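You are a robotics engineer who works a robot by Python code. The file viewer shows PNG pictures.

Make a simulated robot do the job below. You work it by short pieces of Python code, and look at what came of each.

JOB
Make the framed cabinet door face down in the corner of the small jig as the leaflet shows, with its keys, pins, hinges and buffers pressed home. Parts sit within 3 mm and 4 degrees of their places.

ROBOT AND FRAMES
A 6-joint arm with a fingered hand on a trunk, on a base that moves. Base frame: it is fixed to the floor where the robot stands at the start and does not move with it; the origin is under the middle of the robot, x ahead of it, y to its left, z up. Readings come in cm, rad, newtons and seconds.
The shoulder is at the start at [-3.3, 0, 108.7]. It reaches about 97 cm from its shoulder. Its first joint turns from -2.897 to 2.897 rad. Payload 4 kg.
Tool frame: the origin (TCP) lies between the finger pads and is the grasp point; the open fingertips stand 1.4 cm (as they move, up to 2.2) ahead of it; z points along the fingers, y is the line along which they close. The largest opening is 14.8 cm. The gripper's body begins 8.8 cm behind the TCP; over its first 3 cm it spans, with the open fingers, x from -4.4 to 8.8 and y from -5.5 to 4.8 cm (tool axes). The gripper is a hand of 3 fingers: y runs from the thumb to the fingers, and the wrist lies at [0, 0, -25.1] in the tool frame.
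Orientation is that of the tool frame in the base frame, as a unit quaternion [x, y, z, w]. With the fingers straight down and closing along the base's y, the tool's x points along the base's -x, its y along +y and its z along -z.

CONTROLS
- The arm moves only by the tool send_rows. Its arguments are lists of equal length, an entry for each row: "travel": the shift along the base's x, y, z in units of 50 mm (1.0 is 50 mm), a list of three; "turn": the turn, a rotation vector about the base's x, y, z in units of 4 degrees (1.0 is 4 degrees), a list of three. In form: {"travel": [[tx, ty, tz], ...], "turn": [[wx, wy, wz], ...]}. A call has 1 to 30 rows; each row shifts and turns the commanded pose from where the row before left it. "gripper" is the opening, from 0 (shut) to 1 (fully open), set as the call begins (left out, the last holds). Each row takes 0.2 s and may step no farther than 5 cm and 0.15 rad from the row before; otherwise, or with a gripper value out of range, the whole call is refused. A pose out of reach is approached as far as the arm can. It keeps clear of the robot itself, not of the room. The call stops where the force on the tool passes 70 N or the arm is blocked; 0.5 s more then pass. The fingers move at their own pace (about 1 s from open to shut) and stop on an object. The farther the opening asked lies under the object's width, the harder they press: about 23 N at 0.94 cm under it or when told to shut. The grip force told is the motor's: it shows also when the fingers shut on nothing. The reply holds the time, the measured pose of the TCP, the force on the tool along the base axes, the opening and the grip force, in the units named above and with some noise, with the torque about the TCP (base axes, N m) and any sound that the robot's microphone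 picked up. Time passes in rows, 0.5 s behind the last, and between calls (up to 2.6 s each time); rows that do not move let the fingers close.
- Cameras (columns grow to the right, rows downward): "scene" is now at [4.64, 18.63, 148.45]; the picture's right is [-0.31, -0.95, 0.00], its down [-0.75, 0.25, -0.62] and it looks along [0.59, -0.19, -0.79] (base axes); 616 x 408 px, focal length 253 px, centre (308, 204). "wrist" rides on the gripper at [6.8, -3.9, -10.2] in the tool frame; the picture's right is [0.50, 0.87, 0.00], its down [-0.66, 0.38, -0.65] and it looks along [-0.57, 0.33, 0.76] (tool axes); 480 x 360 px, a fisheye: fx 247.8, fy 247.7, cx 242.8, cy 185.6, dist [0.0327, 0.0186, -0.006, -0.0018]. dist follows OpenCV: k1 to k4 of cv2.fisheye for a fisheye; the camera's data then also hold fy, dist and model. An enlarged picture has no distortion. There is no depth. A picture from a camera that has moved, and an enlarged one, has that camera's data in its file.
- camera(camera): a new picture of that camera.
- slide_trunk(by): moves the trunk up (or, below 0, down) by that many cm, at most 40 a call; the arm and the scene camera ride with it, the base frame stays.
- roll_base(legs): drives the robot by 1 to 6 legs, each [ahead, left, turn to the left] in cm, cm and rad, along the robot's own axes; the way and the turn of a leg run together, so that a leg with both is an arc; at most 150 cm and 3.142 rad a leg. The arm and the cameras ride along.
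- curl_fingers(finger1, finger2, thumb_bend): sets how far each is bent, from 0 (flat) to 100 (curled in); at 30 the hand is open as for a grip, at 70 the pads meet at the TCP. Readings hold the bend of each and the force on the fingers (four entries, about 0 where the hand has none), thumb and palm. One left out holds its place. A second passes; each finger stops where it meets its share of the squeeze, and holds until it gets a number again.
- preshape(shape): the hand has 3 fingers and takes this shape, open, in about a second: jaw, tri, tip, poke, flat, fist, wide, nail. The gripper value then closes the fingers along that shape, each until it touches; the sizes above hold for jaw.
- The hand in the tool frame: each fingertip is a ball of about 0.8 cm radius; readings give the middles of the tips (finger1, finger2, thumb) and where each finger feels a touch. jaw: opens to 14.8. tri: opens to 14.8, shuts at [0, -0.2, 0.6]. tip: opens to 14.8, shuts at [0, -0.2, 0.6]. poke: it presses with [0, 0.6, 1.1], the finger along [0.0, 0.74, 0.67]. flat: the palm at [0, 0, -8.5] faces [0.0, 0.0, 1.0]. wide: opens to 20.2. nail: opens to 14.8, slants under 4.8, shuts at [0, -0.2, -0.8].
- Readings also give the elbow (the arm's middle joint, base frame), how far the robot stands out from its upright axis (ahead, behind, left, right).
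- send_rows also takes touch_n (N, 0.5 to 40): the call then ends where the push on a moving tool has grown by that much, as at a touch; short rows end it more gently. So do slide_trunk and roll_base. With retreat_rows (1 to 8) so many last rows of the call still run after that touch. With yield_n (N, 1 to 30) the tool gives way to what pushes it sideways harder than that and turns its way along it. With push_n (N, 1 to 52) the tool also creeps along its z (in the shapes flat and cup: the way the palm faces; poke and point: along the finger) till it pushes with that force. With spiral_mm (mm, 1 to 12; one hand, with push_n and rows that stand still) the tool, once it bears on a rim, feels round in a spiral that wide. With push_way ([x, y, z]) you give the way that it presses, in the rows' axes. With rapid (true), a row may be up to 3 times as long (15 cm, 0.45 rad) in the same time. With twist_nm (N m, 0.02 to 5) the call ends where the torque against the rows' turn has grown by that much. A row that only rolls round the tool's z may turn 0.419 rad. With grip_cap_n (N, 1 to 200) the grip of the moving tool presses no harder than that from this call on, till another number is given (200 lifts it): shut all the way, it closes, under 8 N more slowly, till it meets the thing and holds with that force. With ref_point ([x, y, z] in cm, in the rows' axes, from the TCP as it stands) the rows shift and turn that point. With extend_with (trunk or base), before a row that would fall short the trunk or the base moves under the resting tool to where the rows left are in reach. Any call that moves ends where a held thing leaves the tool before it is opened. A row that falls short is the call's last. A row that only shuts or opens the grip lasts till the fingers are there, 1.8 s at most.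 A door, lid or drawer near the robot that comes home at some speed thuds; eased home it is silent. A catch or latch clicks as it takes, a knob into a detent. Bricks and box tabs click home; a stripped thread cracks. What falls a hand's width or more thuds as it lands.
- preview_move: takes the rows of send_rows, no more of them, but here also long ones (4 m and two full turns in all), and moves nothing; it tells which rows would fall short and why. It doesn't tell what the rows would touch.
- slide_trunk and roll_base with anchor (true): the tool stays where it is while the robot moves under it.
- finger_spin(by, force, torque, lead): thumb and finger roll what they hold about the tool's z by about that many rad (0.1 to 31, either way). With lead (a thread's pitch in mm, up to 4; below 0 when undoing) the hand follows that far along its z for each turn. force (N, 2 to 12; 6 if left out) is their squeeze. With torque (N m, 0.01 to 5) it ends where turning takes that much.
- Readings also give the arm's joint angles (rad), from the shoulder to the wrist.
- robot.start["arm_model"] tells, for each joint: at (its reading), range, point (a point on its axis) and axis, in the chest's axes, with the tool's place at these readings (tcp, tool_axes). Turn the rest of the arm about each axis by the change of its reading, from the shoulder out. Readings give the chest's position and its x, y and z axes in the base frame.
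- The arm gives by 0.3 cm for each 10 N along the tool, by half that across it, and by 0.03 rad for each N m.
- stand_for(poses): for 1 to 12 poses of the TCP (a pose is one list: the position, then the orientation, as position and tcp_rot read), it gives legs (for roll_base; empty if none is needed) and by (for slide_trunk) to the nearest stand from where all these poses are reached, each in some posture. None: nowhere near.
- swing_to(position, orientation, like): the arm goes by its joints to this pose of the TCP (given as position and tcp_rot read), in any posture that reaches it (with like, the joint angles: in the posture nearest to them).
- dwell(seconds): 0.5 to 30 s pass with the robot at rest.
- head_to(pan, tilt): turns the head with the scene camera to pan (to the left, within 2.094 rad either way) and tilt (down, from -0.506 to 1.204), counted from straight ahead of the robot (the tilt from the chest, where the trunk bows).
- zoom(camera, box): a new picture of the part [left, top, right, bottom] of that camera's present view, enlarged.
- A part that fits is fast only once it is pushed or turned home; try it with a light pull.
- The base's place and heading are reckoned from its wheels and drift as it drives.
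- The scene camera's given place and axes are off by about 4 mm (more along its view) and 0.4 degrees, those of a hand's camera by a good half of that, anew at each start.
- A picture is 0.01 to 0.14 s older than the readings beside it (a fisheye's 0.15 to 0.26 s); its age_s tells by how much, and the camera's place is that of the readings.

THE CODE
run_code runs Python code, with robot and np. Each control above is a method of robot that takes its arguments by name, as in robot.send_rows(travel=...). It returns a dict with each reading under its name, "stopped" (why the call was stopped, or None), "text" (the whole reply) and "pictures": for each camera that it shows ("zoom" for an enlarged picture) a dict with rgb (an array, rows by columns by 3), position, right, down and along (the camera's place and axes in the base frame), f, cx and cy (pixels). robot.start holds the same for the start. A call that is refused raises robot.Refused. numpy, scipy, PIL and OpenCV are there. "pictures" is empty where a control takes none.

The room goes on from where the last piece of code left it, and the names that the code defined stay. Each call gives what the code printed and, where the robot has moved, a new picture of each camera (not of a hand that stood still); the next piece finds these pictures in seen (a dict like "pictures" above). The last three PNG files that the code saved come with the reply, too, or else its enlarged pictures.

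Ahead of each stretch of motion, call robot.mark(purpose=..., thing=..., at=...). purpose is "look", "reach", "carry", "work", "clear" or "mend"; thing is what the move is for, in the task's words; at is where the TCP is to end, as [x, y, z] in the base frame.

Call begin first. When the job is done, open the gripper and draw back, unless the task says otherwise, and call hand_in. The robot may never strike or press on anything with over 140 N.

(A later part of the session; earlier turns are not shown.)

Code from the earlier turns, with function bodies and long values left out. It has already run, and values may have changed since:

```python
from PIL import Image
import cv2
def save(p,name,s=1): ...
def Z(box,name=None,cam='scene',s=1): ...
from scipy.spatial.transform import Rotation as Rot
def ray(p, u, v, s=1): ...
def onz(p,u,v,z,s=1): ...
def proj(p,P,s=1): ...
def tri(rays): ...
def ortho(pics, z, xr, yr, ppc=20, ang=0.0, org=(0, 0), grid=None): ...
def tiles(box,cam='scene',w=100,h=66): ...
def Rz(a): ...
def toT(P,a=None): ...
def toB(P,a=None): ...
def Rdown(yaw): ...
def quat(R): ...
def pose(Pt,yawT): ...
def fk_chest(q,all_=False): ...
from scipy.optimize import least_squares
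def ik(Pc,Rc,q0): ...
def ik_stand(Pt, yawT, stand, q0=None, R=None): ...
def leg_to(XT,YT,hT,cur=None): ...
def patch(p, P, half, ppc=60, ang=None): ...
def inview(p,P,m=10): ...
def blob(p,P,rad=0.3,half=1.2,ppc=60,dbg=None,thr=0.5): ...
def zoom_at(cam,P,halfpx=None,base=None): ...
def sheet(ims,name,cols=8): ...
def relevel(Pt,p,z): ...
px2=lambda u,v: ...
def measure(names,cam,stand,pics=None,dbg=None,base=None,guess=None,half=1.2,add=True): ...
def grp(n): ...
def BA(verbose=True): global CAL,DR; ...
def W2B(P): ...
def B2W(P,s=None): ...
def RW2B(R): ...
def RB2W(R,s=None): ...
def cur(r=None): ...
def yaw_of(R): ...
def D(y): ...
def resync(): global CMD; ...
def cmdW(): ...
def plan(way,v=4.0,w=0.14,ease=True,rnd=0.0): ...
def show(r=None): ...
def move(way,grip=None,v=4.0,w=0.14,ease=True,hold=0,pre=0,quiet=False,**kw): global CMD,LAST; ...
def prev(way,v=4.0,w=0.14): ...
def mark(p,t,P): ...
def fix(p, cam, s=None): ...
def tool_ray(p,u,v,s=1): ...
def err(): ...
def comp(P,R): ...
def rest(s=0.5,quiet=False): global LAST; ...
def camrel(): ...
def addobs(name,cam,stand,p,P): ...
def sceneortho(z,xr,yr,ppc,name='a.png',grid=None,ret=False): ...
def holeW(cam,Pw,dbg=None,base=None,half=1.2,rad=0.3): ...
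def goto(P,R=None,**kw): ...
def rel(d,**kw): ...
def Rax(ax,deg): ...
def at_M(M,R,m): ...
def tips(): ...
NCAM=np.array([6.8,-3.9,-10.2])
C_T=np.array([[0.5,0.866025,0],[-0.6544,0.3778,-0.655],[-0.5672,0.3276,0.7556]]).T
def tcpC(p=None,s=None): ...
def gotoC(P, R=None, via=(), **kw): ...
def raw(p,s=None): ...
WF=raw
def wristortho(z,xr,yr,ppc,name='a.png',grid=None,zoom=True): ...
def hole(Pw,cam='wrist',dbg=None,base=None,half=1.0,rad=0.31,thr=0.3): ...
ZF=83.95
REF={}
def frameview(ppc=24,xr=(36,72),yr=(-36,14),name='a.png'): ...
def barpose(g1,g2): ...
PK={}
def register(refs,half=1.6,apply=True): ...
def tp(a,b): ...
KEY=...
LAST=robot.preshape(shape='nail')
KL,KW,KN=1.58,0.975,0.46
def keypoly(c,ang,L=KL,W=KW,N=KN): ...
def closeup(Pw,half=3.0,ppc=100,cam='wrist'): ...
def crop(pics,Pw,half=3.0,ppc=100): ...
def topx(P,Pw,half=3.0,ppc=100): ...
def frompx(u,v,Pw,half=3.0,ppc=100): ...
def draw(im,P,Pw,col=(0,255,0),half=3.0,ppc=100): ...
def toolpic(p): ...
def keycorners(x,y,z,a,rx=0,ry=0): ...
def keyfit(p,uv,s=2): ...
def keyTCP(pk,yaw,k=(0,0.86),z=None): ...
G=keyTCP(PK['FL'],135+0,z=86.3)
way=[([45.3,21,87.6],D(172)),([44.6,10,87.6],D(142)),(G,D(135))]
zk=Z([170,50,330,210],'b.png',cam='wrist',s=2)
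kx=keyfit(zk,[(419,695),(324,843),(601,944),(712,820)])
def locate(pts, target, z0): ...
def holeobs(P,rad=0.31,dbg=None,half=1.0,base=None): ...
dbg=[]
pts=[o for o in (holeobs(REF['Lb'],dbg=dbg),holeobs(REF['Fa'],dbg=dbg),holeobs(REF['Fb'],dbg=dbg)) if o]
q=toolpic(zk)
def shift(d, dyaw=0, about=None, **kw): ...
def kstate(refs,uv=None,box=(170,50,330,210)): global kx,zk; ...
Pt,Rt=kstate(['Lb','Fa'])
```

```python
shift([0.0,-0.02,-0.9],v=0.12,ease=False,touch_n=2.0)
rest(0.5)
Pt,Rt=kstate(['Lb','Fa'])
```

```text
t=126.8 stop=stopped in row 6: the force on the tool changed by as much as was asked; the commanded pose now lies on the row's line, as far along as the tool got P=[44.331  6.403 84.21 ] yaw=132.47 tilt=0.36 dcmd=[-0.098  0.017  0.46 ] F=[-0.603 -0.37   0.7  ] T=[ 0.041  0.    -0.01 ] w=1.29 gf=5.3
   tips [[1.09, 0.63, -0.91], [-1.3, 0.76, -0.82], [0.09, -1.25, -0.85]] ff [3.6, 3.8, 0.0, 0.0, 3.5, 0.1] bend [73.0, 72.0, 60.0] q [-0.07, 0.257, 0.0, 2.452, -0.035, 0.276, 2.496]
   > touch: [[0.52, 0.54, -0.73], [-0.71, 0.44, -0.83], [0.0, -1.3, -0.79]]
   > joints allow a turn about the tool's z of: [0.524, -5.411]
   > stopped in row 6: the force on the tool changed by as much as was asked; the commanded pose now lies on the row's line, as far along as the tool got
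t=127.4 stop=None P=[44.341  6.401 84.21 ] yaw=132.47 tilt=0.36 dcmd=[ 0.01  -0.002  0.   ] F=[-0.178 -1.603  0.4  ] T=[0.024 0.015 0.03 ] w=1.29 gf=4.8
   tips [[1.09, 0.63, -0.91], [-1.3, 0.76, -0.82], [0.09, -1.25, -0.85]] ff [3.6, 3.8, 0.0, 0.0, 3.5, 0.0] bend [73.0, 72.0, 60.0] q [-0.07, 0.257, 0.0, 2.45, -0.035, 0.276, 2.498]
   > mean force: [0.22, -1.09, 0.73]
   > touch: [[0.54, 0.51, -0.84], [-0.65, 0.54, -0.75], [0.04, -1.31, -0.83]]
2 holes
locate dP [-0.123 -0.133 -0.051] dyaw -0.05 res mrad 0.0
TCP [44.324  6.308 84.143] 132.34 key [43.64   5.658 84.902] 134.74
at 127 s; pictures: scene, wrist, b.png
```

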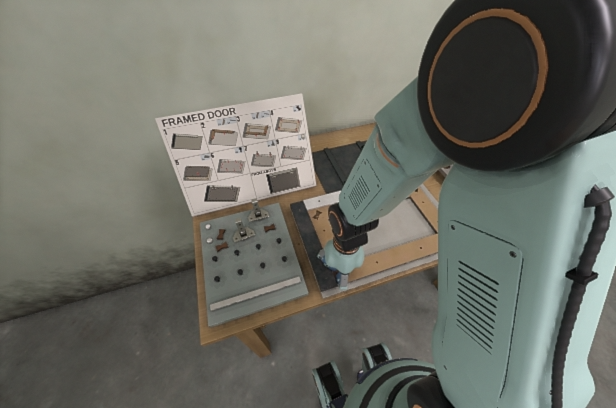

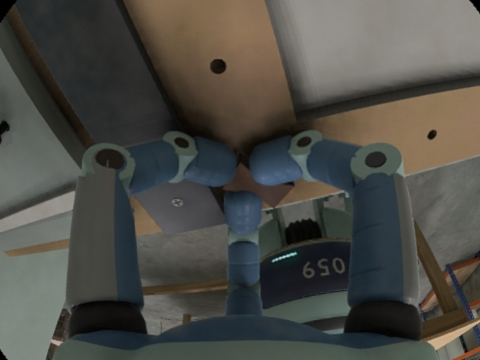

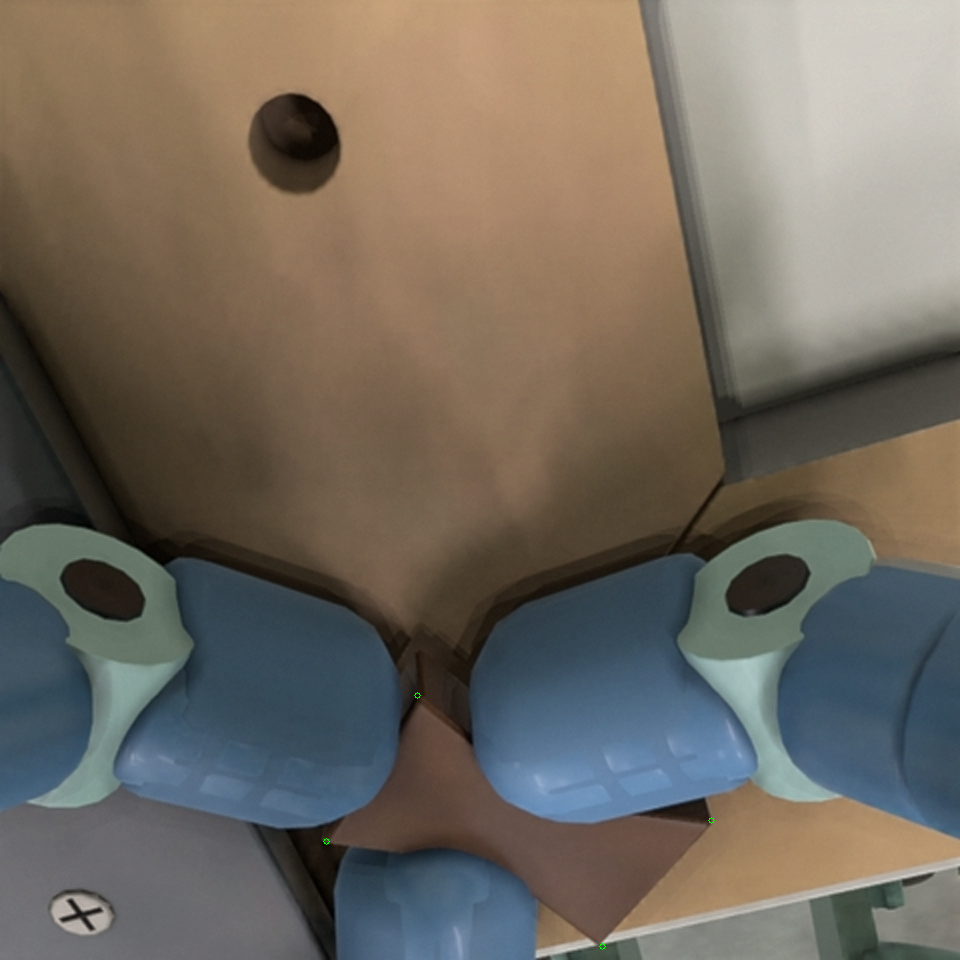

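```python
move([],grip=1.85/14.8,hold=2,quiet=True)
shift([0,0,2.2],v=1.0,hold=1)
pts=[o for o in [holeobs(REF[r]) for r in ('Lb','Fa')] if o];Pt,Rt=locate(pts,None,ZF)
zk=Z([190,80,290,180],'b.png',cam='wrist',s=2);
z=zoom_at('scene',W2B([43.6,5.6,84]),halfpx=24);save(z,'a.png',1.5)
```

```text
t=129.5 stop=None P=[44.225  6.388 86.33 ] yaw=132.47 tilt=0.36 dcmd=[-0.107 -0.016 -0.08 ] F=[ 0.195 -0.047 -0.2  ] T=[-0.005  0.022 -0.03 ] w=1.8 gf=0.0
   tips [[1.4, 0.92, -0.84], [-1.43, 0.82, -0.81], [-0.07, -1.72, -0.81]] ff [0.1, 0.0, 0.0, 0.1, 0.1, 0.1] bend [71.0, 71.0, 58.0] q [-0.072, 0.187, 0.0, 2.449, -0.03, 0.349, 2.494]
   > joints allow a turn about the tool's z of: [0.524, -5.411]
locate dP [-0.065 -0.202  0.068] dyaw -0.09 res mrad 0.0
at 130 s; pictures: scene, wrist, b.png, a.png
```

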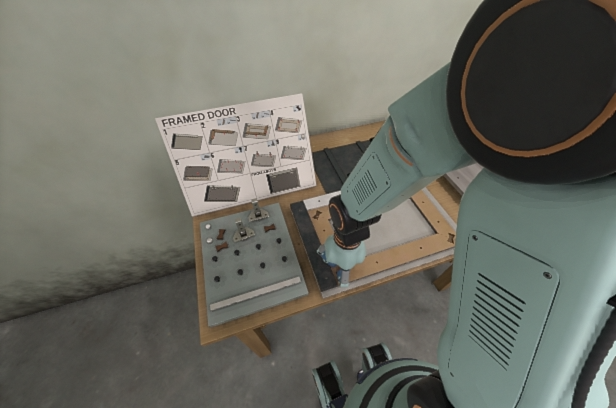

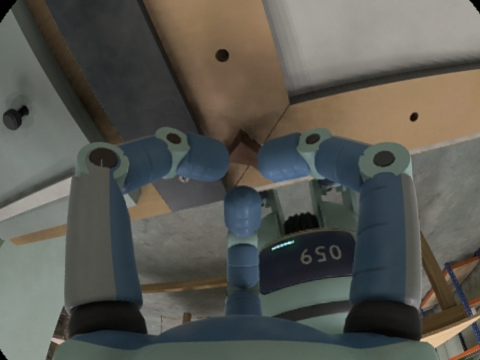

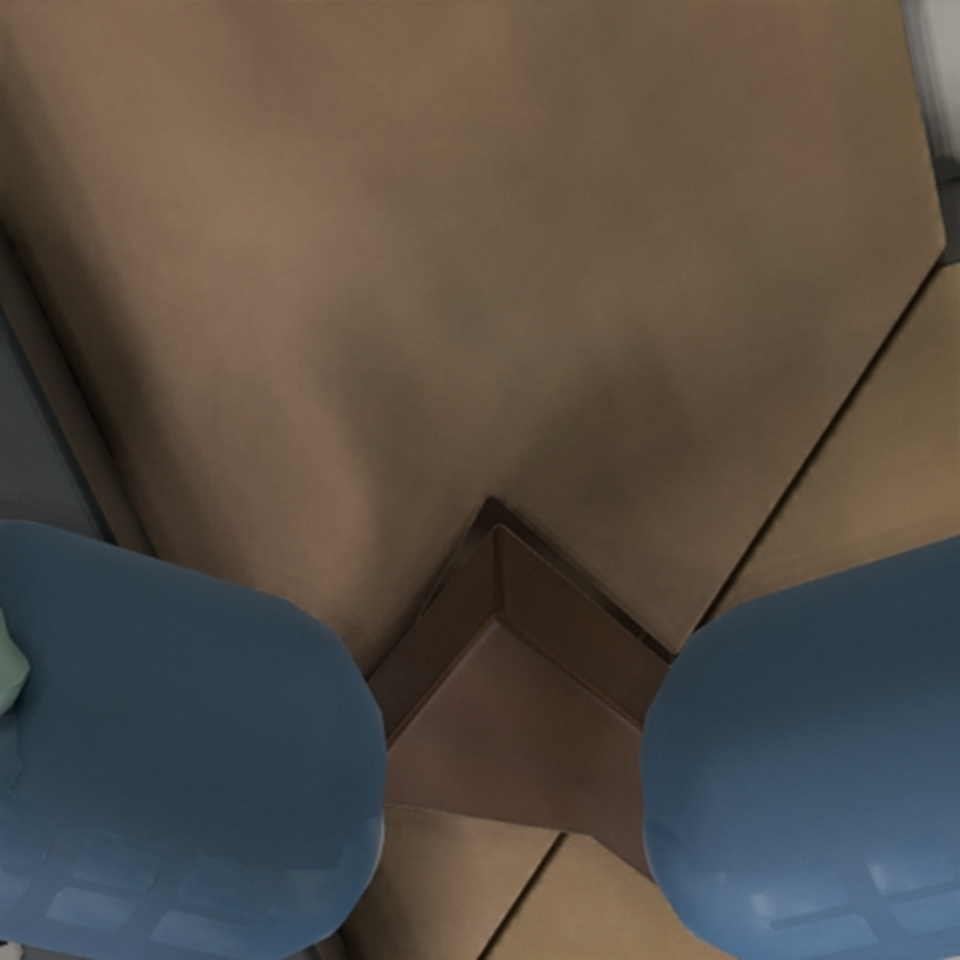

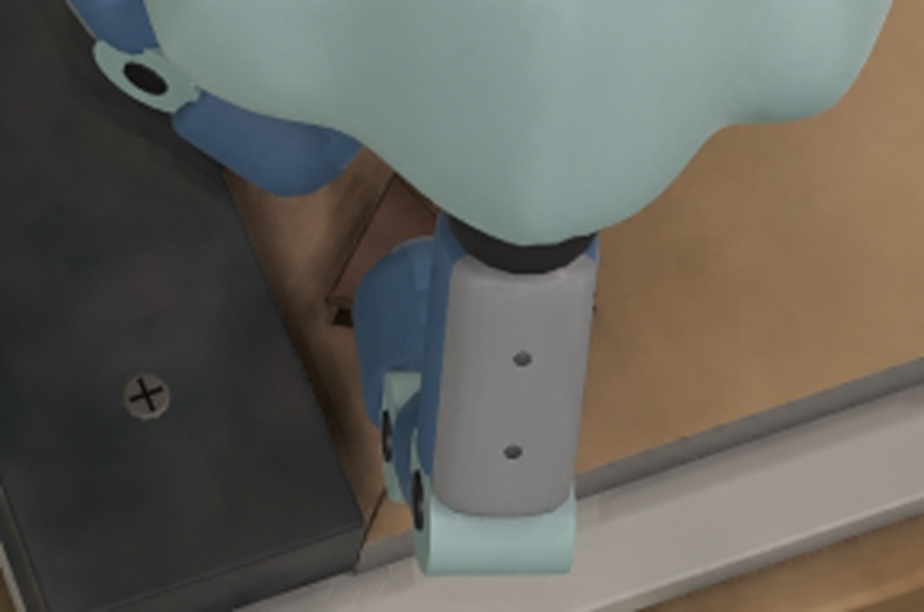

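```python
def wpt(p,u,v,z,s=2,P=None,R=None):
    P=Pt if P is None else P;R=Rt if R is None else R
    o,d=ray(toolpic(p),u,v,s);o=P+R@o;d=R@d;return o+d*(z-o[2])/d[2]
print('pocket corner',wpt(zk,491,495,ZF))
for dz in (0,0.1,-0.1):
    print(dz,'bottom',wpt(zk,497,524,ZF+dz),'top',wpt(zk,497,618,ZF+dz+0.72),'notch',wpt(zk,592,833,ZF+dz+0.72),'edge',wpt(zk,386,804,ZF+dz+0.72))
print(keypoly([43.62,5.65],45))
pics=[dict(toolpic(zk),position=toB(Pt+Rt@NCAM),right=toB(Rt@C_T[:,0]),down=toB(Rt@C_T[:,1]),along=toB(Rt@C_T[:,2]))]
c=np.array([43.62,5.65,ZF+0.72]);im=np.clip(crop(pics,c)*1.6,0,255).astype(np.uint8);draw(im,keypoly(c,45),c);Image.fromarray(im).save('a.png')
```

```text
pocket corner [45.502  6.041 83.95 ]
0 bottom [45.299  6.066 83.95 ] top [45.062  6.138 84.67 ] notch [43.326  6.039 84.67 ] edge [43.956  7.255 84.67 ]
0.1 bottom [45.351  6.049 84.05 ] top [45.119  6.119 84.77 ] notch [43.398  6.021 84.77 ] edge [44.022  7.226 84.77 ]
-0.1 bottom [45.248  6.084 83.85 ] top [45.006  6.157 84.57 ] notch [43.255  6.057 84.57 ] edge [43.89   7.283 84.57 ]
[[44.048  7.457]
 [43.295  5.975]
 [41.813  5.222]
 [43.192  3.843]
 [43.945  5.325]
 [45.427  6.078]]
at 130 s; pictures: a.png
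```

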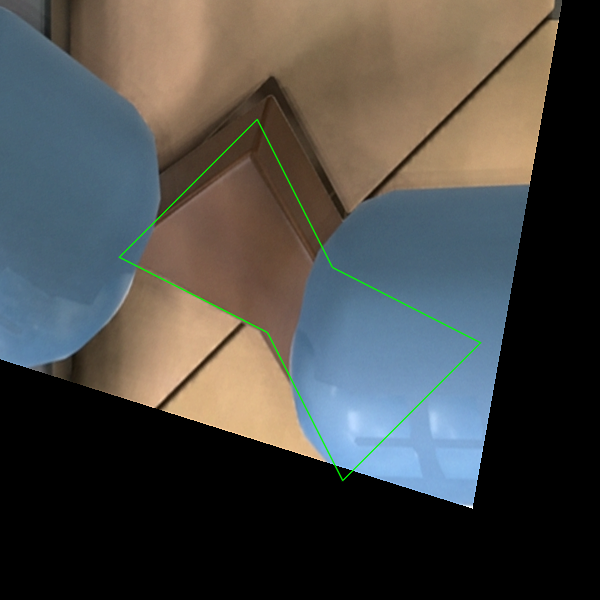

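```python
KT=0.72
def keyV(x):
    R=Rot.from_euler('ZYX',x[3:6],degrees=True).as_matrix()
    top=np.c_[keypoly([0,0],0),np.zeros(6)];bot=top-[0,0,KT]
    return top@R.T+x[:3],bot@R.T+x[:3]
def worldpic(p,P,R): return dict(toolpic(p),position=P+R@NCAM,right=R@C_T[:,0],down=R@C_T[:,1],along=R@C_T[:,2])
wq=worldpic(zk,Pt,Rt);zs=fix(z,'scene')
def dline(q,a,b,uv,s):
    A,B=proj(q,[a,b],s);d=(B-A)/np.linalg.norm(B-A);return d[0]*(uv[1]-A[1])-d[1]*(uv[0]-A[0])
def f(x):
    T,B=keyV(x)
    return np.r_[proj(wq,T[5],2)[0]-[497,618],proj(wq,B[5],2)[0]-[497,524],proj(wq,T[1],2)[0]-[592,833],
      dline(wq,T[5],T[0],(388,750),2),dline(wq,T[5],T[4],(640,728),2),dline(wq,T[0],T[1],(386,804),2),dline(wq,T[1],T[2],(655,885),2),
      proj(zs,toB(T[0]),1.5)[0]-[327,300]]
r=least_squares(f,[43.6,5.65,ZF+0.6,45,0,0]);print(r.x,r.fun.round(1));T,B=keyV(r.x);print(T-[0,0,ZF]);print(B-[0,0,ZF])
```

```text
[ 43.549   5.718  84.675  42.186  -7.998 -12.317] [ 1.  -3.5  0.4  4.7 -0.7  0.6 -2.4 -1.8 -0.6  2.9  1.2 -0.6]
[[44.09   7.494  0.738]
 [43.257  6.061  0.627]
 [41.771  5.393  0.299]
 [43.008  3.943  0.711]
 [43.84   5.376  0.822]
 [45.326  6.044  1.15 ]]
[[44.265  7.446  0.042]
 [43.433  6.013 -0.069]
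 [41.947  5.345 -0.398]
 [43.183  3.894  0.014]
 [44.016  5.328  0.125]
 [45.502  5.996  0.454]]
at 130 s; pictures: none, as the robot has not moved
```

```python
mark('work','key',[43.4,5.4,83.9])
resync();tgt=np.array([43.6,5.68,0])+D(133)@[0,0.25,0];d=tgt-Pt;d[2]=85.4-Pt[2];print(d)
shift(d,grip=0,v=1.0,hold=2,grip_cap_n=10)
shift([0,0,-1.6],v=0.15,ease=False,touch_n=5)
pts=[o for o in [holeobs(REF[r]) for r in ('Lb','Fa')] if o];Pt,Rt=locate(pts,None,ZF);print(Pt)
zk=Z([190,110,300,220],'b.png',cam='wrist',s=2);
```

```text
[-0.863 -0.831 -0.843]
t=131.0 stop=None P=[43.423  5.531 85.45 ] yaw=132.47 tilt=0.36 dcmd=[ 0.062 -0.026 -0.037] F=[-0.607  0.042  0.3  ] T=[ 0.012  0.049 -0.02 ] w=0.0 gf=10.3
   tips [[0.56, 0.39, -0.7], [-0.59, 0.37, -0.88], [-0.03, -0.64, -0.73]] ff [0.1, 0.1, 0.0, 0.0, 0.0, 0.0] bend [74.0, 74.0, 65.0] q [-0.047, 0.201, 0.0, 2.477, -0.021, 0.305, 2.461]
   > mean force: [-0.33, 0.38, 0.16]
   > joints allow a turn about the tool's z of: [0.524, -5.411]
t=132.9 stop=stopped in row 7: the force on the tool changed by as much as was asked; the commanded pose now lies on the row's line, as far along as the tool got P=[43.517  5.621 84.81 ] yaw=132.47 tilt=0.36 dcmd=[0.155 0.065 0.923] F=[ 0.374 -1.015  0.6  ] T=[-0.007  0.012 -0.01 ] w=0.0 gf=10.4
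   tips [[0.56, 0.39, -0.7], [-0.59, 0.37, -0.88], [-0.06, -0.6, -0.81]] ff [0.0, 0.0, 0.0, 0.1, 0.0, 0.0] bend [75.0, 75.0, 65.0] q [-0.045, 0.22, 0.0, 2.478, -0.023, 0.284, 2.463]
   > joints allow a turn about the tool's z of: [0.524, -5.411]
   > stopped in row 7: the force on the tool changed by as much as was asked; the commanded pose now lies on the row's line, as far along as the tool got
locate dP [-0.101 -0.105  0.004] dyaw -0.07 res mrad 0.0
[43.447  5.502 84.873]
at 133 s; pictures: scene, wrist, b.png
```

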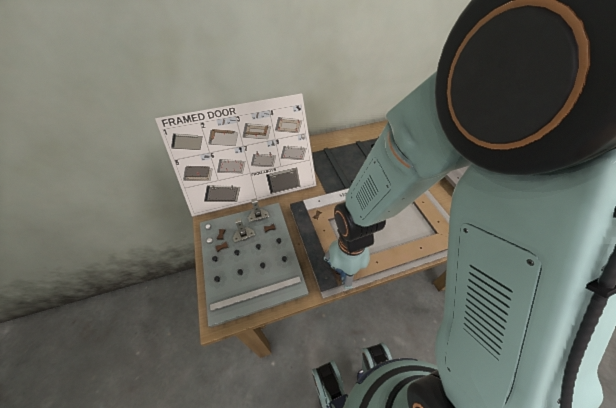

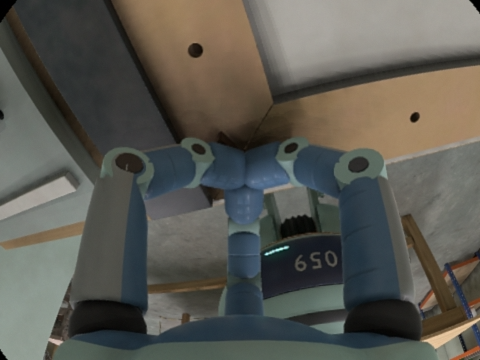

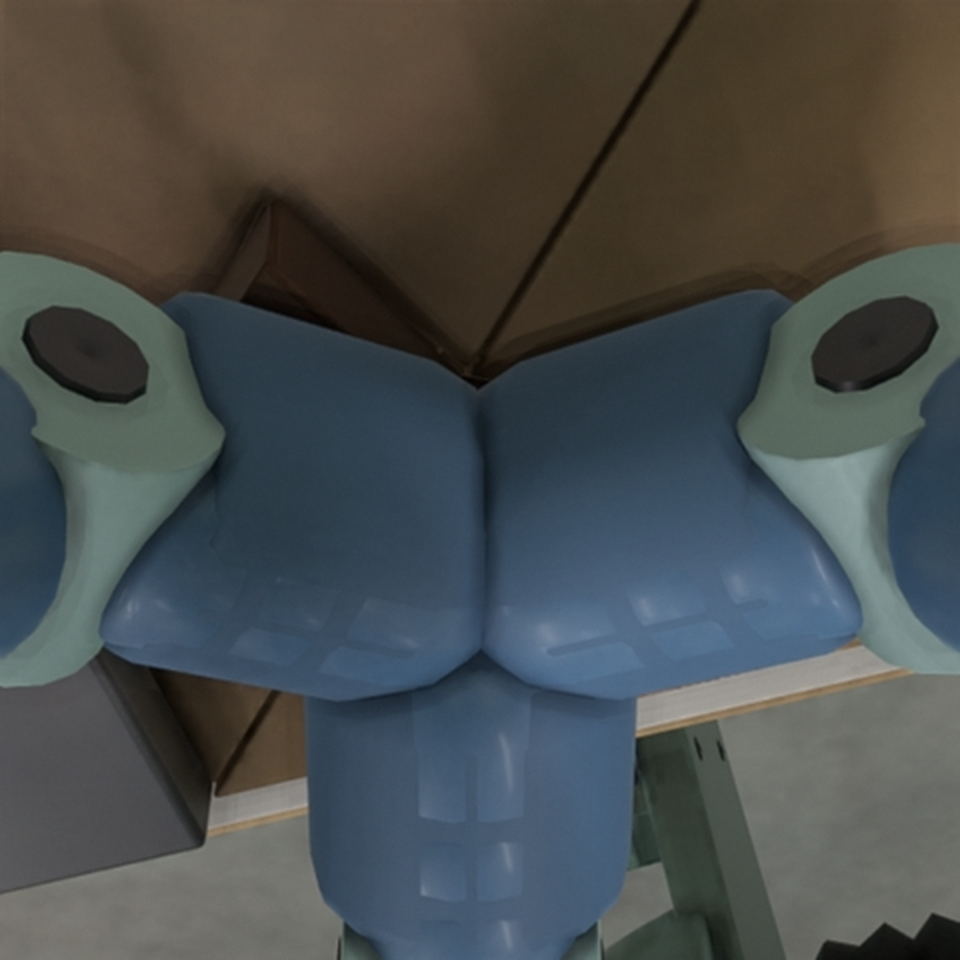

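```python
def press(n,rows=5,**kw):
    global LAST
    LAST=robot.send_rows(travel=[[0,0,0]]*rows,turn=[[0,0,0]]*rows,push_n=n,**kw);show();resync()
press(10,5)
pts=[o for o in [holeobs(REF[r]) for r in ('Lb','Fa')] if o];Pt,Rt=locate(pts,None,ZF);print(Pt)
zk=Z([190,110,300,220],'b.png',cam='wrist',s=2);
```

```text
t=134.0 stop=None P=[43.474  5.611 84.78 ] yaw=132.47 tilt=0.26 dcmd=[-0.044 -0.01  -0.03 ] F=[-0.245  0.264  9.1  ] T=[-0.041 -0.042 -0.01 ] w=0.0 gf=10.1
   tips [[0.56, 0.39, -0.7], [-0.59, 0.37, -0.88], [-0.06, -0.6, -0.81]] ff [0.0, 0.0, 0.1, 0.1, 0.0, 0.0] bend [75.0, 75.0, 65.0] q [-0.045, 0.223, 0.0, 2.478, -0.026, 0.281, 2.464]
   > mean force: [-0.01, -0.09, 7.33]
   > joints allow a turn about the tool's z of: [0.524, -5.411]
locate dP [-0.108 -0.109  0.015] dyaw -0.07 res mrad 0.0
[43.466  5.482 84.819]
at 134 s; pictures: scene, wrist, b.png
```

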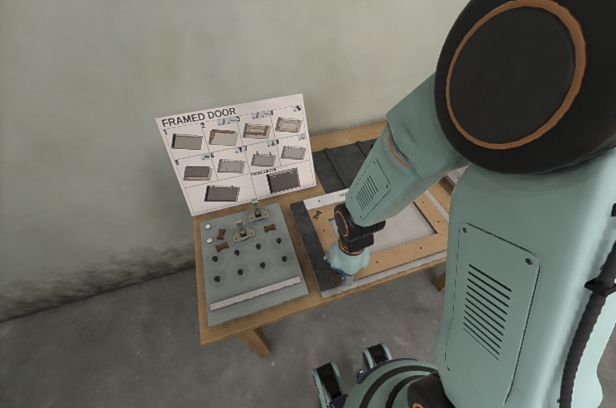

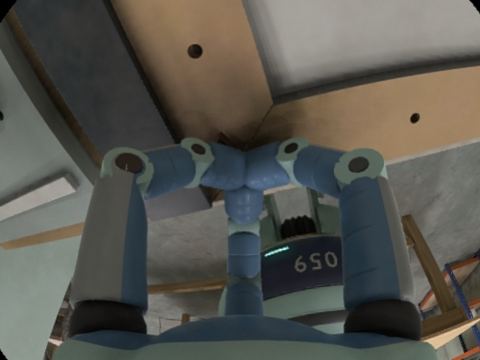

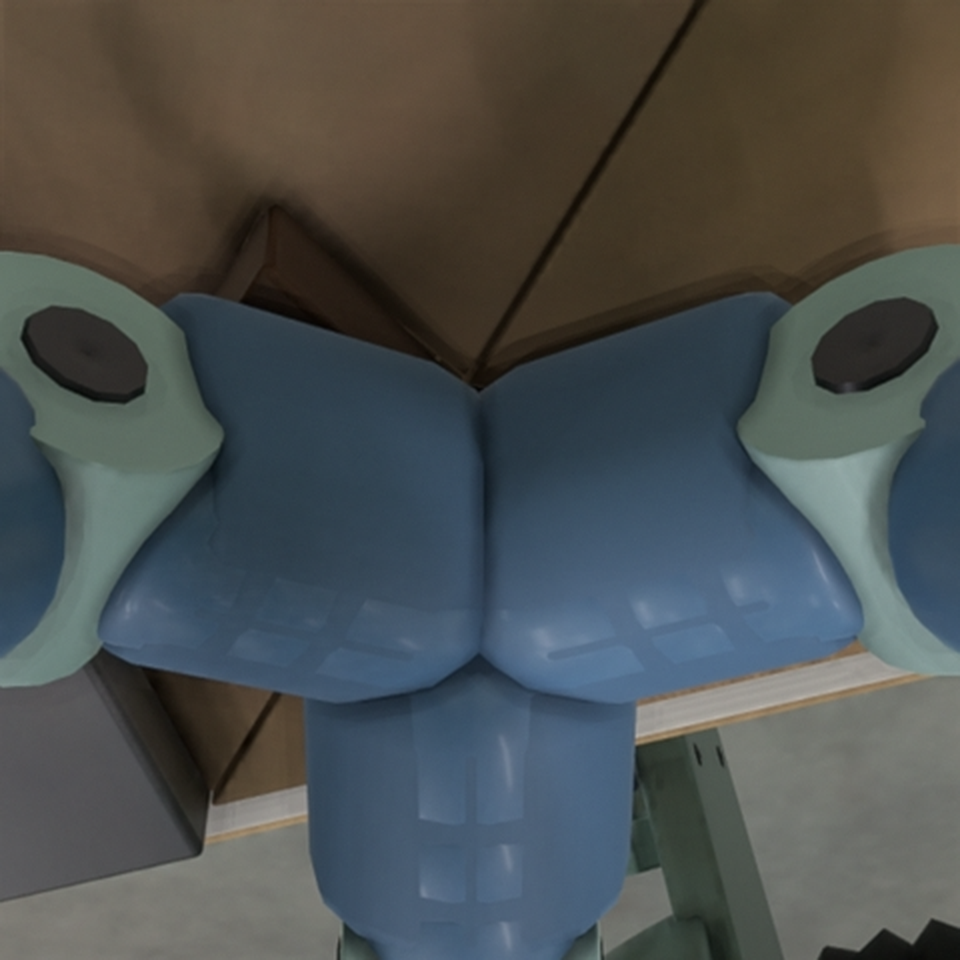

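```python
wq=worldpic(zk,Pt,Rt)
print(proj(wq,[[45.50,6.04,ZF],[45.45,6.05,ZF],[45.45,6.05,ZF+0.72],[45.45,6.05,ZF+0.4]],2))
zq=Z([205,125,255,165],cam='wrist');im=cv2.resize(zq['rgb'],None,fx=2,fy=2,interpolation=cv2.INTER_CUBIC);im=(255*(np.clip(im/110.,0,1))**0.7).astype(np.uint8)
wq=worldpic(zq,Pt,Rt)
pp=np.c_[keypoly([43.64,5.66],45,1.62,1.0,0.49),np.full(6,ZF)]
for u,v in proj(wq,pp,2): cv2.circle(im,(int(u),int(v)),3,(0,255,0),1)
Image.fromarray(im).save('a.png')
```

```text
[[264.091 216.505]
 [265.553 224.116]
 [256.763 286.201]
 [260.768 257.916]]
at 134 s; pictures: a.png
```

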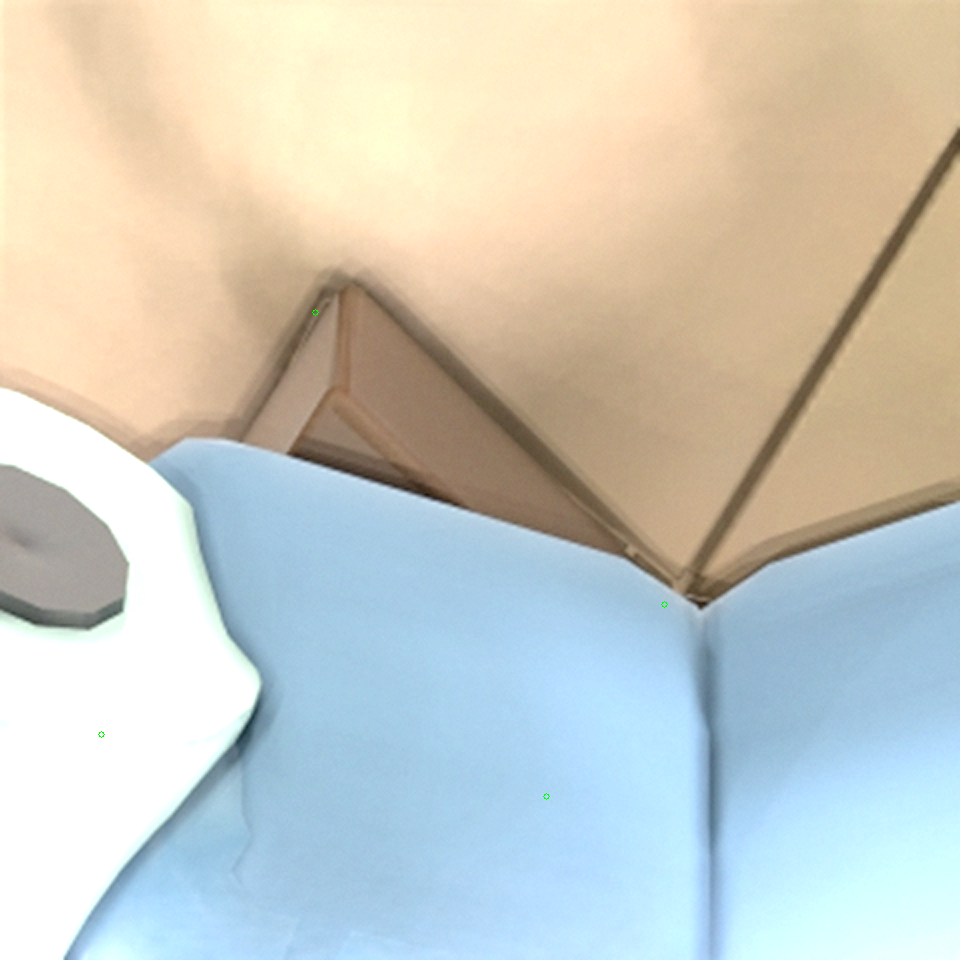

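```python
press(25,5,spiral_mm=2.5)
pts=[o for o in [holeobs(REF[r]) for r in ('Lb','Fa')] if o];Pt,Rt=locate(pts,None,ZF);print(Pt)
zq=Z([195,115,285,205],cam='wrist');im=cv2.resize(zq['rgb'],None,fx=2,fy=2,interpolation=cv2.INTER_CUBIC);im=(255*(np.clip(im/140.,0,1))**0.7).astype(np.uint8)
for u,v in proj(worldpic(zq,Pt,Rt),pp,2): cv2.circle(im,(int(u),int(v)),3,(0,255,0),1)
Image.fromarray(im).save('a.png')
```

```text
t=140.7 stop=stopped in row 5: it sank and bears again, or is held from two sides; the commanded pose is now the measured one P=[43.451  5.174 83.98 ] yaw=132.46 tilt=1.56 dcmd=[-0.022 -0.437 -0.8  ] F=[ 0.393 -0.505  4.7  ] T=[-0.007 -0.029 -0.02 ] w=0.0 gf=10.3
   tips [[0.52, 0.46, -0.8], [-0.59, 0.37, -0.88], [-0.06, -0.6, -0.81]] ff [0.0, 0.0, 0.0, 0.0, 0.0, 0.1] bend [75.0, 75.0, 65.0] q [-0.058, 0.25, 0.0, 2.48, -0.148, 0.257, 2.595]
   > mean force: [0.13, -0.11, 5.9]
   > joints allow a turn about the tool's z of: [0.349, -5.585]
   > the tool went since the first touch: [0.09, -0.32, -0.83]
   > stopped in row 5: it sank and bears again, or is held from two sides; the commanded pose is now the measured one
locate dP [-0.077  0.025  0.066] dyaw -0.52 res mrad 0.0
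[43.506  5.193 83.966]
at 141 s; pictures: scene, wrist, a.png
```

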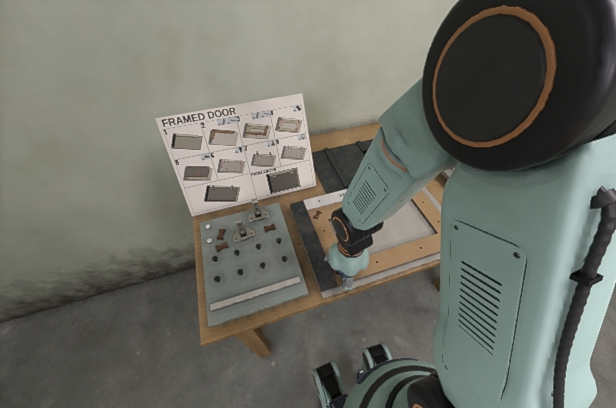

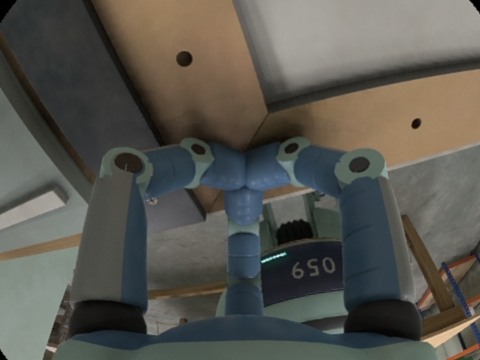

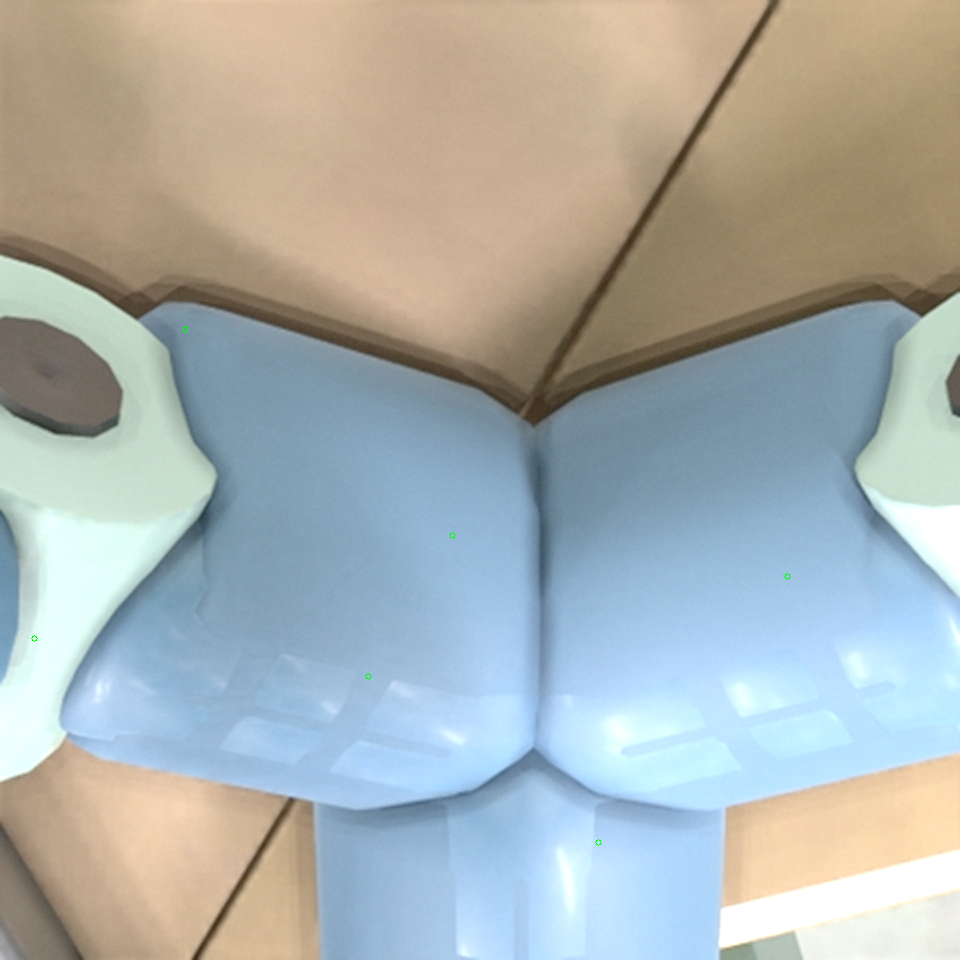

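```python
mark('clear','key',[46,8,90])
resync();P0=cur()[0]
move([(P0+[0,-0.1,2.5],D(132.5)),([47,9,91],D(130))],grip=2.6/14.8,v=3,hold=1)
z=zoom_at('scene',W2B([43.6,5.6,84]),halfpx=24);save(z,'a.png',1.5)
z=zoom_at('wrist',W2B([43.6,5.6,84]),halfpx=40);save(z,'b.png',1.5)
print([(k,hole(REF[k],'scene')) for k in ('Fa','Fb','Rb')])
```

```text
t=142.1 stop=None P=[47.039  9.169 90.93 ] yaw=130.29 tilt=0.26 dcmd=[ 0.039  0.169 -0.07 ] F=[-0.218 -0.051  0.   ] T=[ 0.029  0.034 -0.02 ] w=2.5 gf=0.0
   tips [[1.77, 1.14, -0.72], [-1.89, 1.16, -0.84], [-0.06, -2.08, -0.81]] ff [0.0, 0.0, 0.1, 0.0, 0.0, 0.0] bend [68.0, 68.0, 56.0] q [-0.154, 0.112, 0.0, 2.335, -0.051, 0.539, 2.628]
   > joints allow a turn about the tool's z of: [0.349, -5.585]
[('Fa', array([43.618, -4.679, 83.95 ])), ('Fb', array([ 43.655, -18.745,  83.95 ])), ('Rb', array([ 49.778, -29.   ,  83.95 ]))]
at 142 s; pictures: scene, wrist, a.png, b.png
```

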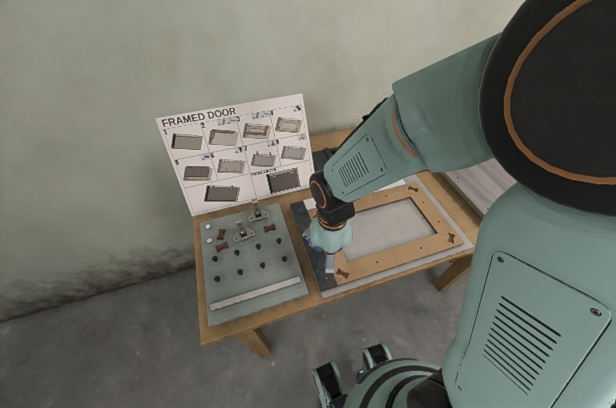

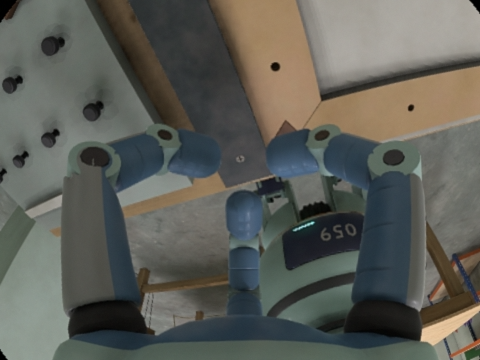

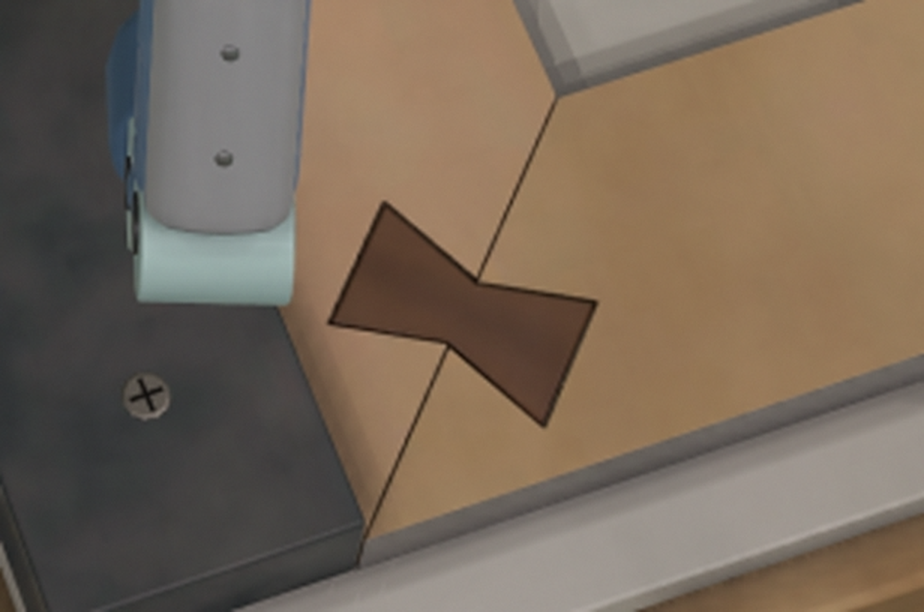

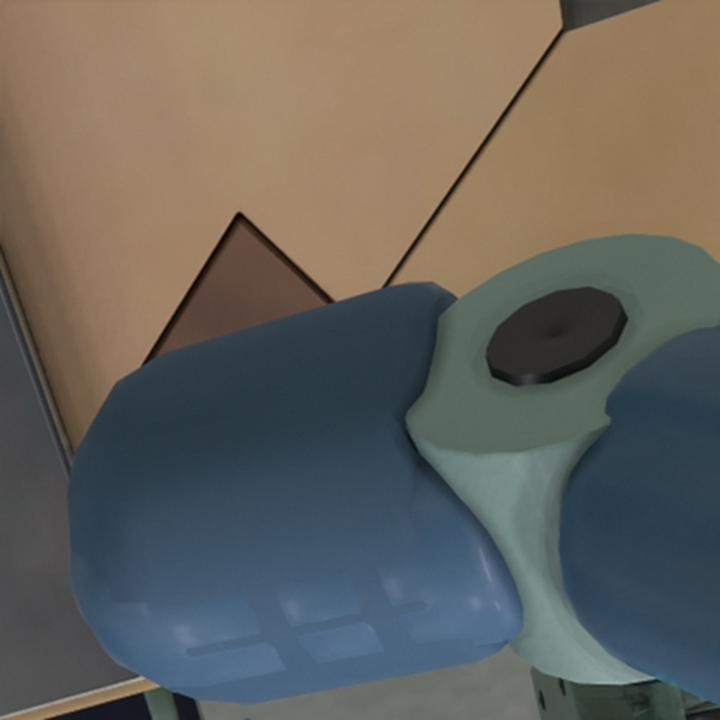

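```python
zt=Z([50,100,230,200],'a.png',cam='wrist',s=2)
zs=zoom_at('scene',W2B(cur()[0]+[0,0,3]),halfpx=36);save(zs,'b.png',2)
print(LAST['fingertips'])
```

```text
[[1.77, 1.14, -0.72], [-1.89, 1.16, -0.84], [-0.06, -2.08, -0.81]]
at 142 s; pictures: a.png, b.png
```

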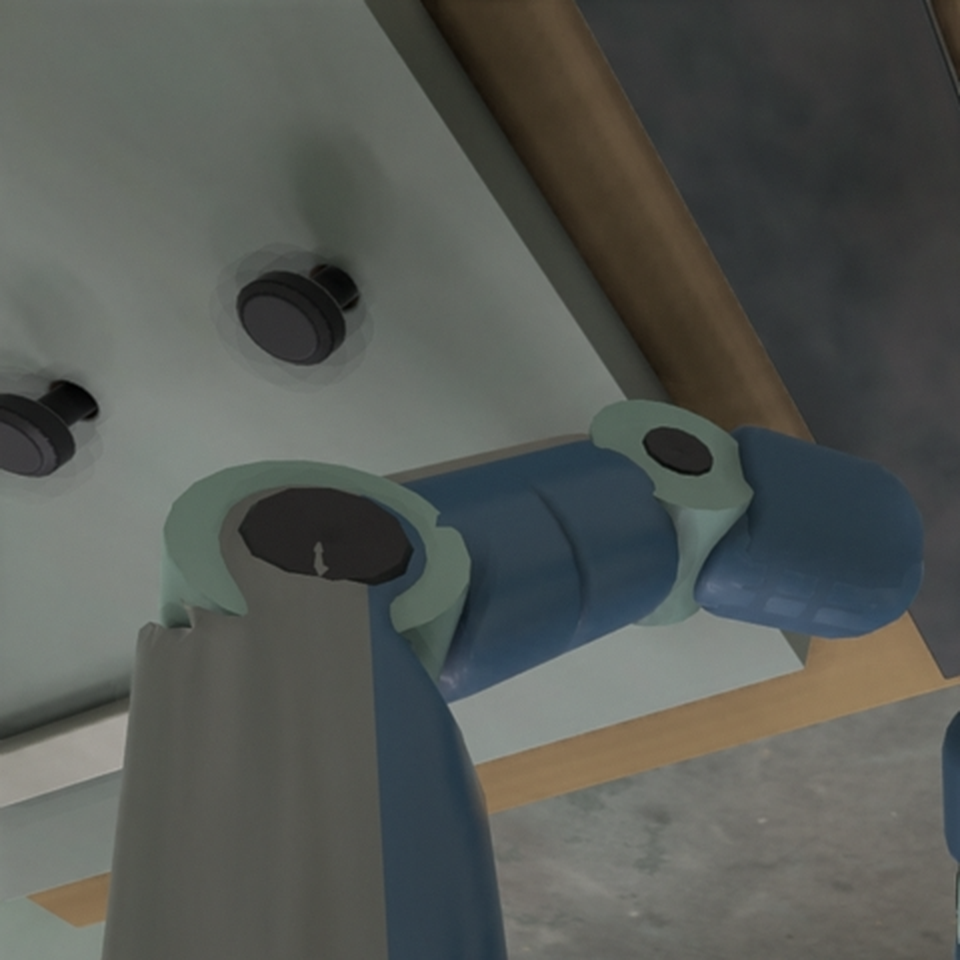

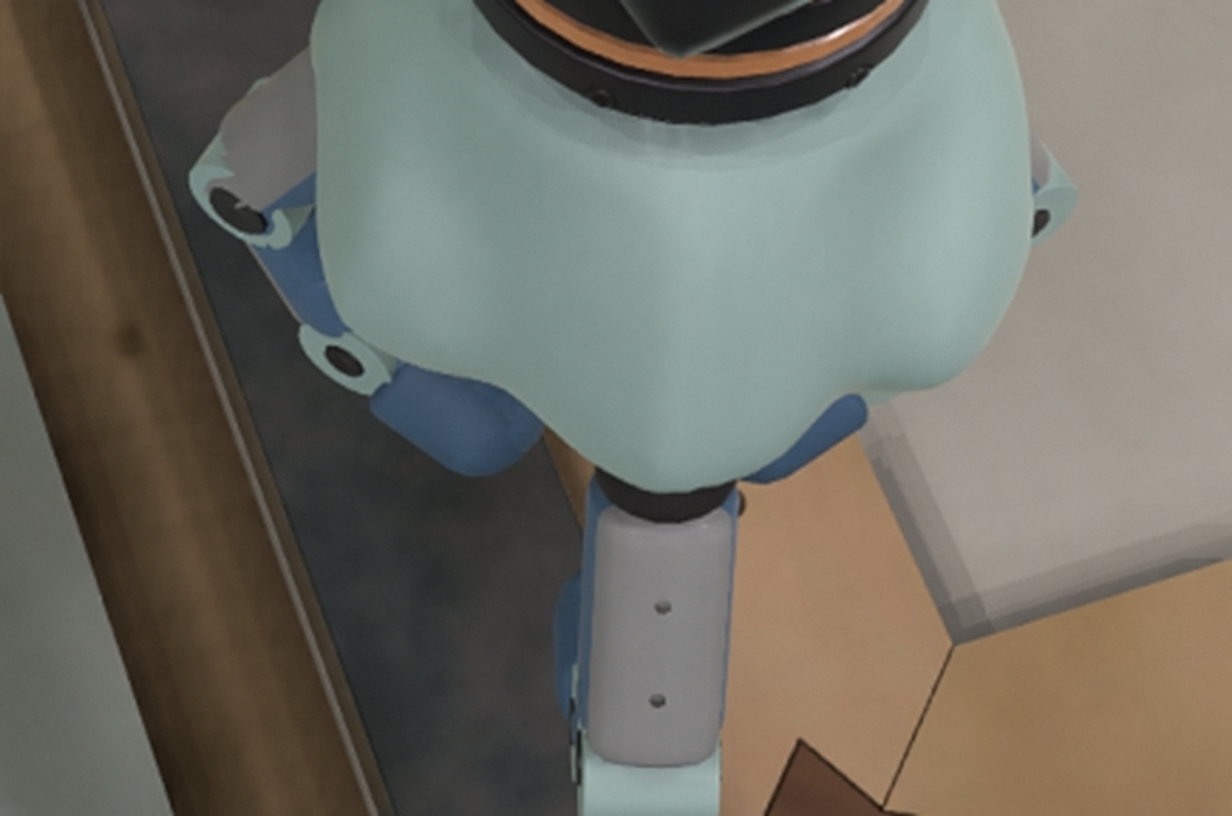

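```python
q=toolpic(zt)
for n_,uv,off in (('pip',(326,536),0.9),('dip',(678,451),0.8)):
    o,d=ray(q,*uv,2);print(n_,o+d*(off-o[0])/d[0])
def cyl(c,r,z0,z1):
    return np.array([[c[0]+rr*np.cos(a),c[1]+rr*np.sin(a),z] for a in np.linspace(0,6.28,24,endpoint=False) for z in np.arange(z0,z1+1e-6,(z1-z0)/3) for rr in (r,)]+[[c[0],c[1],z1]])
def prism(poly,z0,z1,st=0.2):
    poly=np.array(poly,float);o=[]
    for a,b in zip(poly,np.roll(poly,-1,0)):
        for t in np.linspace(0,1,int(np.linalg.norm(b-a)/st)+2):
            for z in np.linspace(z0,z1,int((z1-z0)/0.35)+2): o.append([*(a+t*(b-a)),z])
    return np.array(o)
def hingepts(sl,sr):
    sl=np.array(sl);sr=np.array(sr);m=(sl+sr)/2;v=(sl-sr)/np.linalg.norm(sl-sr);u=np.array([v[1],-v[0]])
    fl=[m+a*u+b*v for a,b in [(-0.95,3.1),(0.8,3.1),(2.75,1.4),(2.75,-1.4),(0.8,-3.1),(-0.95,-3.1)]]
    arm=[m+a*u+b*v for a,b in [(0.7,0.85),(2.15,0.85),(2.15,-0.85),(0.7,-0.85)]]
    return np.r_[prism(fl,0.3,1.25),prism(arm,1.25,7.6)]
PINS={(i,j):np.array([52.2+6.02*i,19.4+6.02*j]) for i in range(2) for j in range(4)}
BUF=[np.array([64.72,38.47]),np.array([69.72,38.47])]
OB={f'pin{k}':cyl(v,0.72,0.8,1.63) for k,v in PINS.items()}
OB.update({f'buf{i}':cyl(v,0.66,0.1,1.13) for i,v in enumerate(BUF)})
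OB['h1']=hingepts((62.55,30.945),(63.01,26.487));OB['h2']=hingepts((68.277,25.543),(68.269,21.02))
for k in ('K2','K3','K4'): OB[k]=prism(keypoly(*KEY[k]),0.1,0.72)
def segd(P,a,b):
    t=np.clip((P-a)@(b-a)/((b-a)@(b-a)),0,1);return np.linalg.norm(P-a-t[:,None]*(b-a),axis=1)
def fingerclear(tcp,az,r,obs,zb=0.0):
    u=np.array([np.cos(np.radians(az)),np.sin(np.radians(az))]);v=np.array([-u[1],u[0]])
    J=[np.array([r,0,0.76+zb]),np.array([r+1.8,0,2.0+zb]),np.array([min(r+3.9,5.9+0.35*(r-2)),0,4.8+zb]),np.array([3.2,0,9.5+zb])]
    best=(9,None)
    for k in obs:
        P=OB[k];Q=np.c_[(P[:,:2]-tcp)@u,(P[:,:2]-tcp)@v,P[:,2]];Q[:,1]=np.maximum(np.abs(Q[:,1])-0.27,0)
        d=min((segd(Q,J[i],J[i+1])-rr).min() for i,rr in enumerate((0.77,0.85,0.95)))
        if d<best[0]: best=(d,k)
    return best
def gripclear(k,mode,sgn,gone=(),op=0.45):
    c,a=KEY[k];obs=[o for o in OB if o!=k and o not in gone]
    if mode=='notch': th=a+(0 if sgn>0 else 180);off=-0.86;r=1.45+op
    else: th=a+90*sgn;off=0.72;r=1.95+op
    u=np.array([np.cos(np.radians(th)),np.sin(np.radians(th))]);tcp=c[:2]-off*u
    return round(th%360),[(round(float(d),2),n) for d,n in (fingerclear(tcp,th+s,r,obs) for s in (0,120,240))]
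for k,gone in (('K2',()),('K3',()),('K4',()),('K3',('K4',)),('K4',('K3',))):
    for mode in ('notch','waist'):
        for s in (1,-1): print(k,gone,mode,*gripclear(k,mode,s,gone))
```

```text
pip [ 0.9   -6.099 -4.144]
dip [ 0.8   -4.281 -1.119]
K2 () notch 91 [(-0.61, 'h1'), (0.62, 'pin(1, 0)'), (-0.04, 'h2')]
K2 () notch 271 [(3.09, 'h2'), (-0.74, 'h2'), (1.56, 'pin(1, 0)')]
K2 () waist 181 [(0.75, 'pin(1, 0)'), (1.07, 'h2'), (0.15, 'h2')]
K2 () waist 1 [(-0.08, 'h2'), (0.74, 'h1'), (1.63, 'pin(1, 0)')]
K3 () notch 99 [(1.4, 'pin(1, 3)'), (0.74, 'pin(1, 2)'), (-0.14, 'K4')]
K3 () notch 279 [(-0.68, 'h1'), (-0.02, 'K4'), (-0.08, 'pin(1, 3)')]
K3 () waist 189 [(0.84, 'pin(1, 3)'), (0.11, 'K4'), (-0.48, 'buf0')]
K3 () waist 9 [(-0.16, 'K4'), (-0.73, 'pin(1, 3)'), (-0.34, 'pin(1, 2)')]
K4 () notch 342 [(2.68, 'buf1'), (0.09, 'buf0'), (0.25, 'h1')]
K4 () notch 162 [(-0.13, 'K3'), (0.26, 'h1'), (0.57, 'buf1')]
K4 () waist 72 [(0.64, 'buf0'), (-0.48, 'K3'), (1.94, 'h1')]
K4 () waist 252 [(-0.7, 'h1'), (0.37, 'buf1'), (-0.74, 'buf0')]
K3 ('K4',) notch 99 [(1.4, 'pin(1, 3)'), (0.74, 'pin(1, 2)'), (1.51, 'buf0')]
K3 ('K4',) notch 279 [(-0.68, 'h1'), (0.3, 'buf0'), (-0.08, 'pin(1, 3)')]
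K3 ('K4',) waist 189 [(0.84, 'pin(1, 3)'), (0.48, 'h1'), (-0.48, 'buf0')]
K3 ('K4',) waist 9 [(1.0, 'buf0'), (-0.73, 'pin(1, 3)'), (-0.34, 'pin(1, 2)')]
K4 ('K3',) notch 342 [(2.68, 'buf1'), (0.09, 'buf0'), (0.25, 'h1')]
K4 ('K3',) notch 162 [(1.13, 'buf0'), (0.26, 'h1'), (0.57, 'buf1')]
K4 ('K3',) waist 72 [(0.64, 'buf0'), (0.9, 'h1'), (1.94, 'h1')]
K4 ('K3',) waist 252 [(-0.7, 'h1'), (0.37, 'buf1'), (-0.74, 'buf0')]
at 142 s; pictures: none, as the robot has not moved
```

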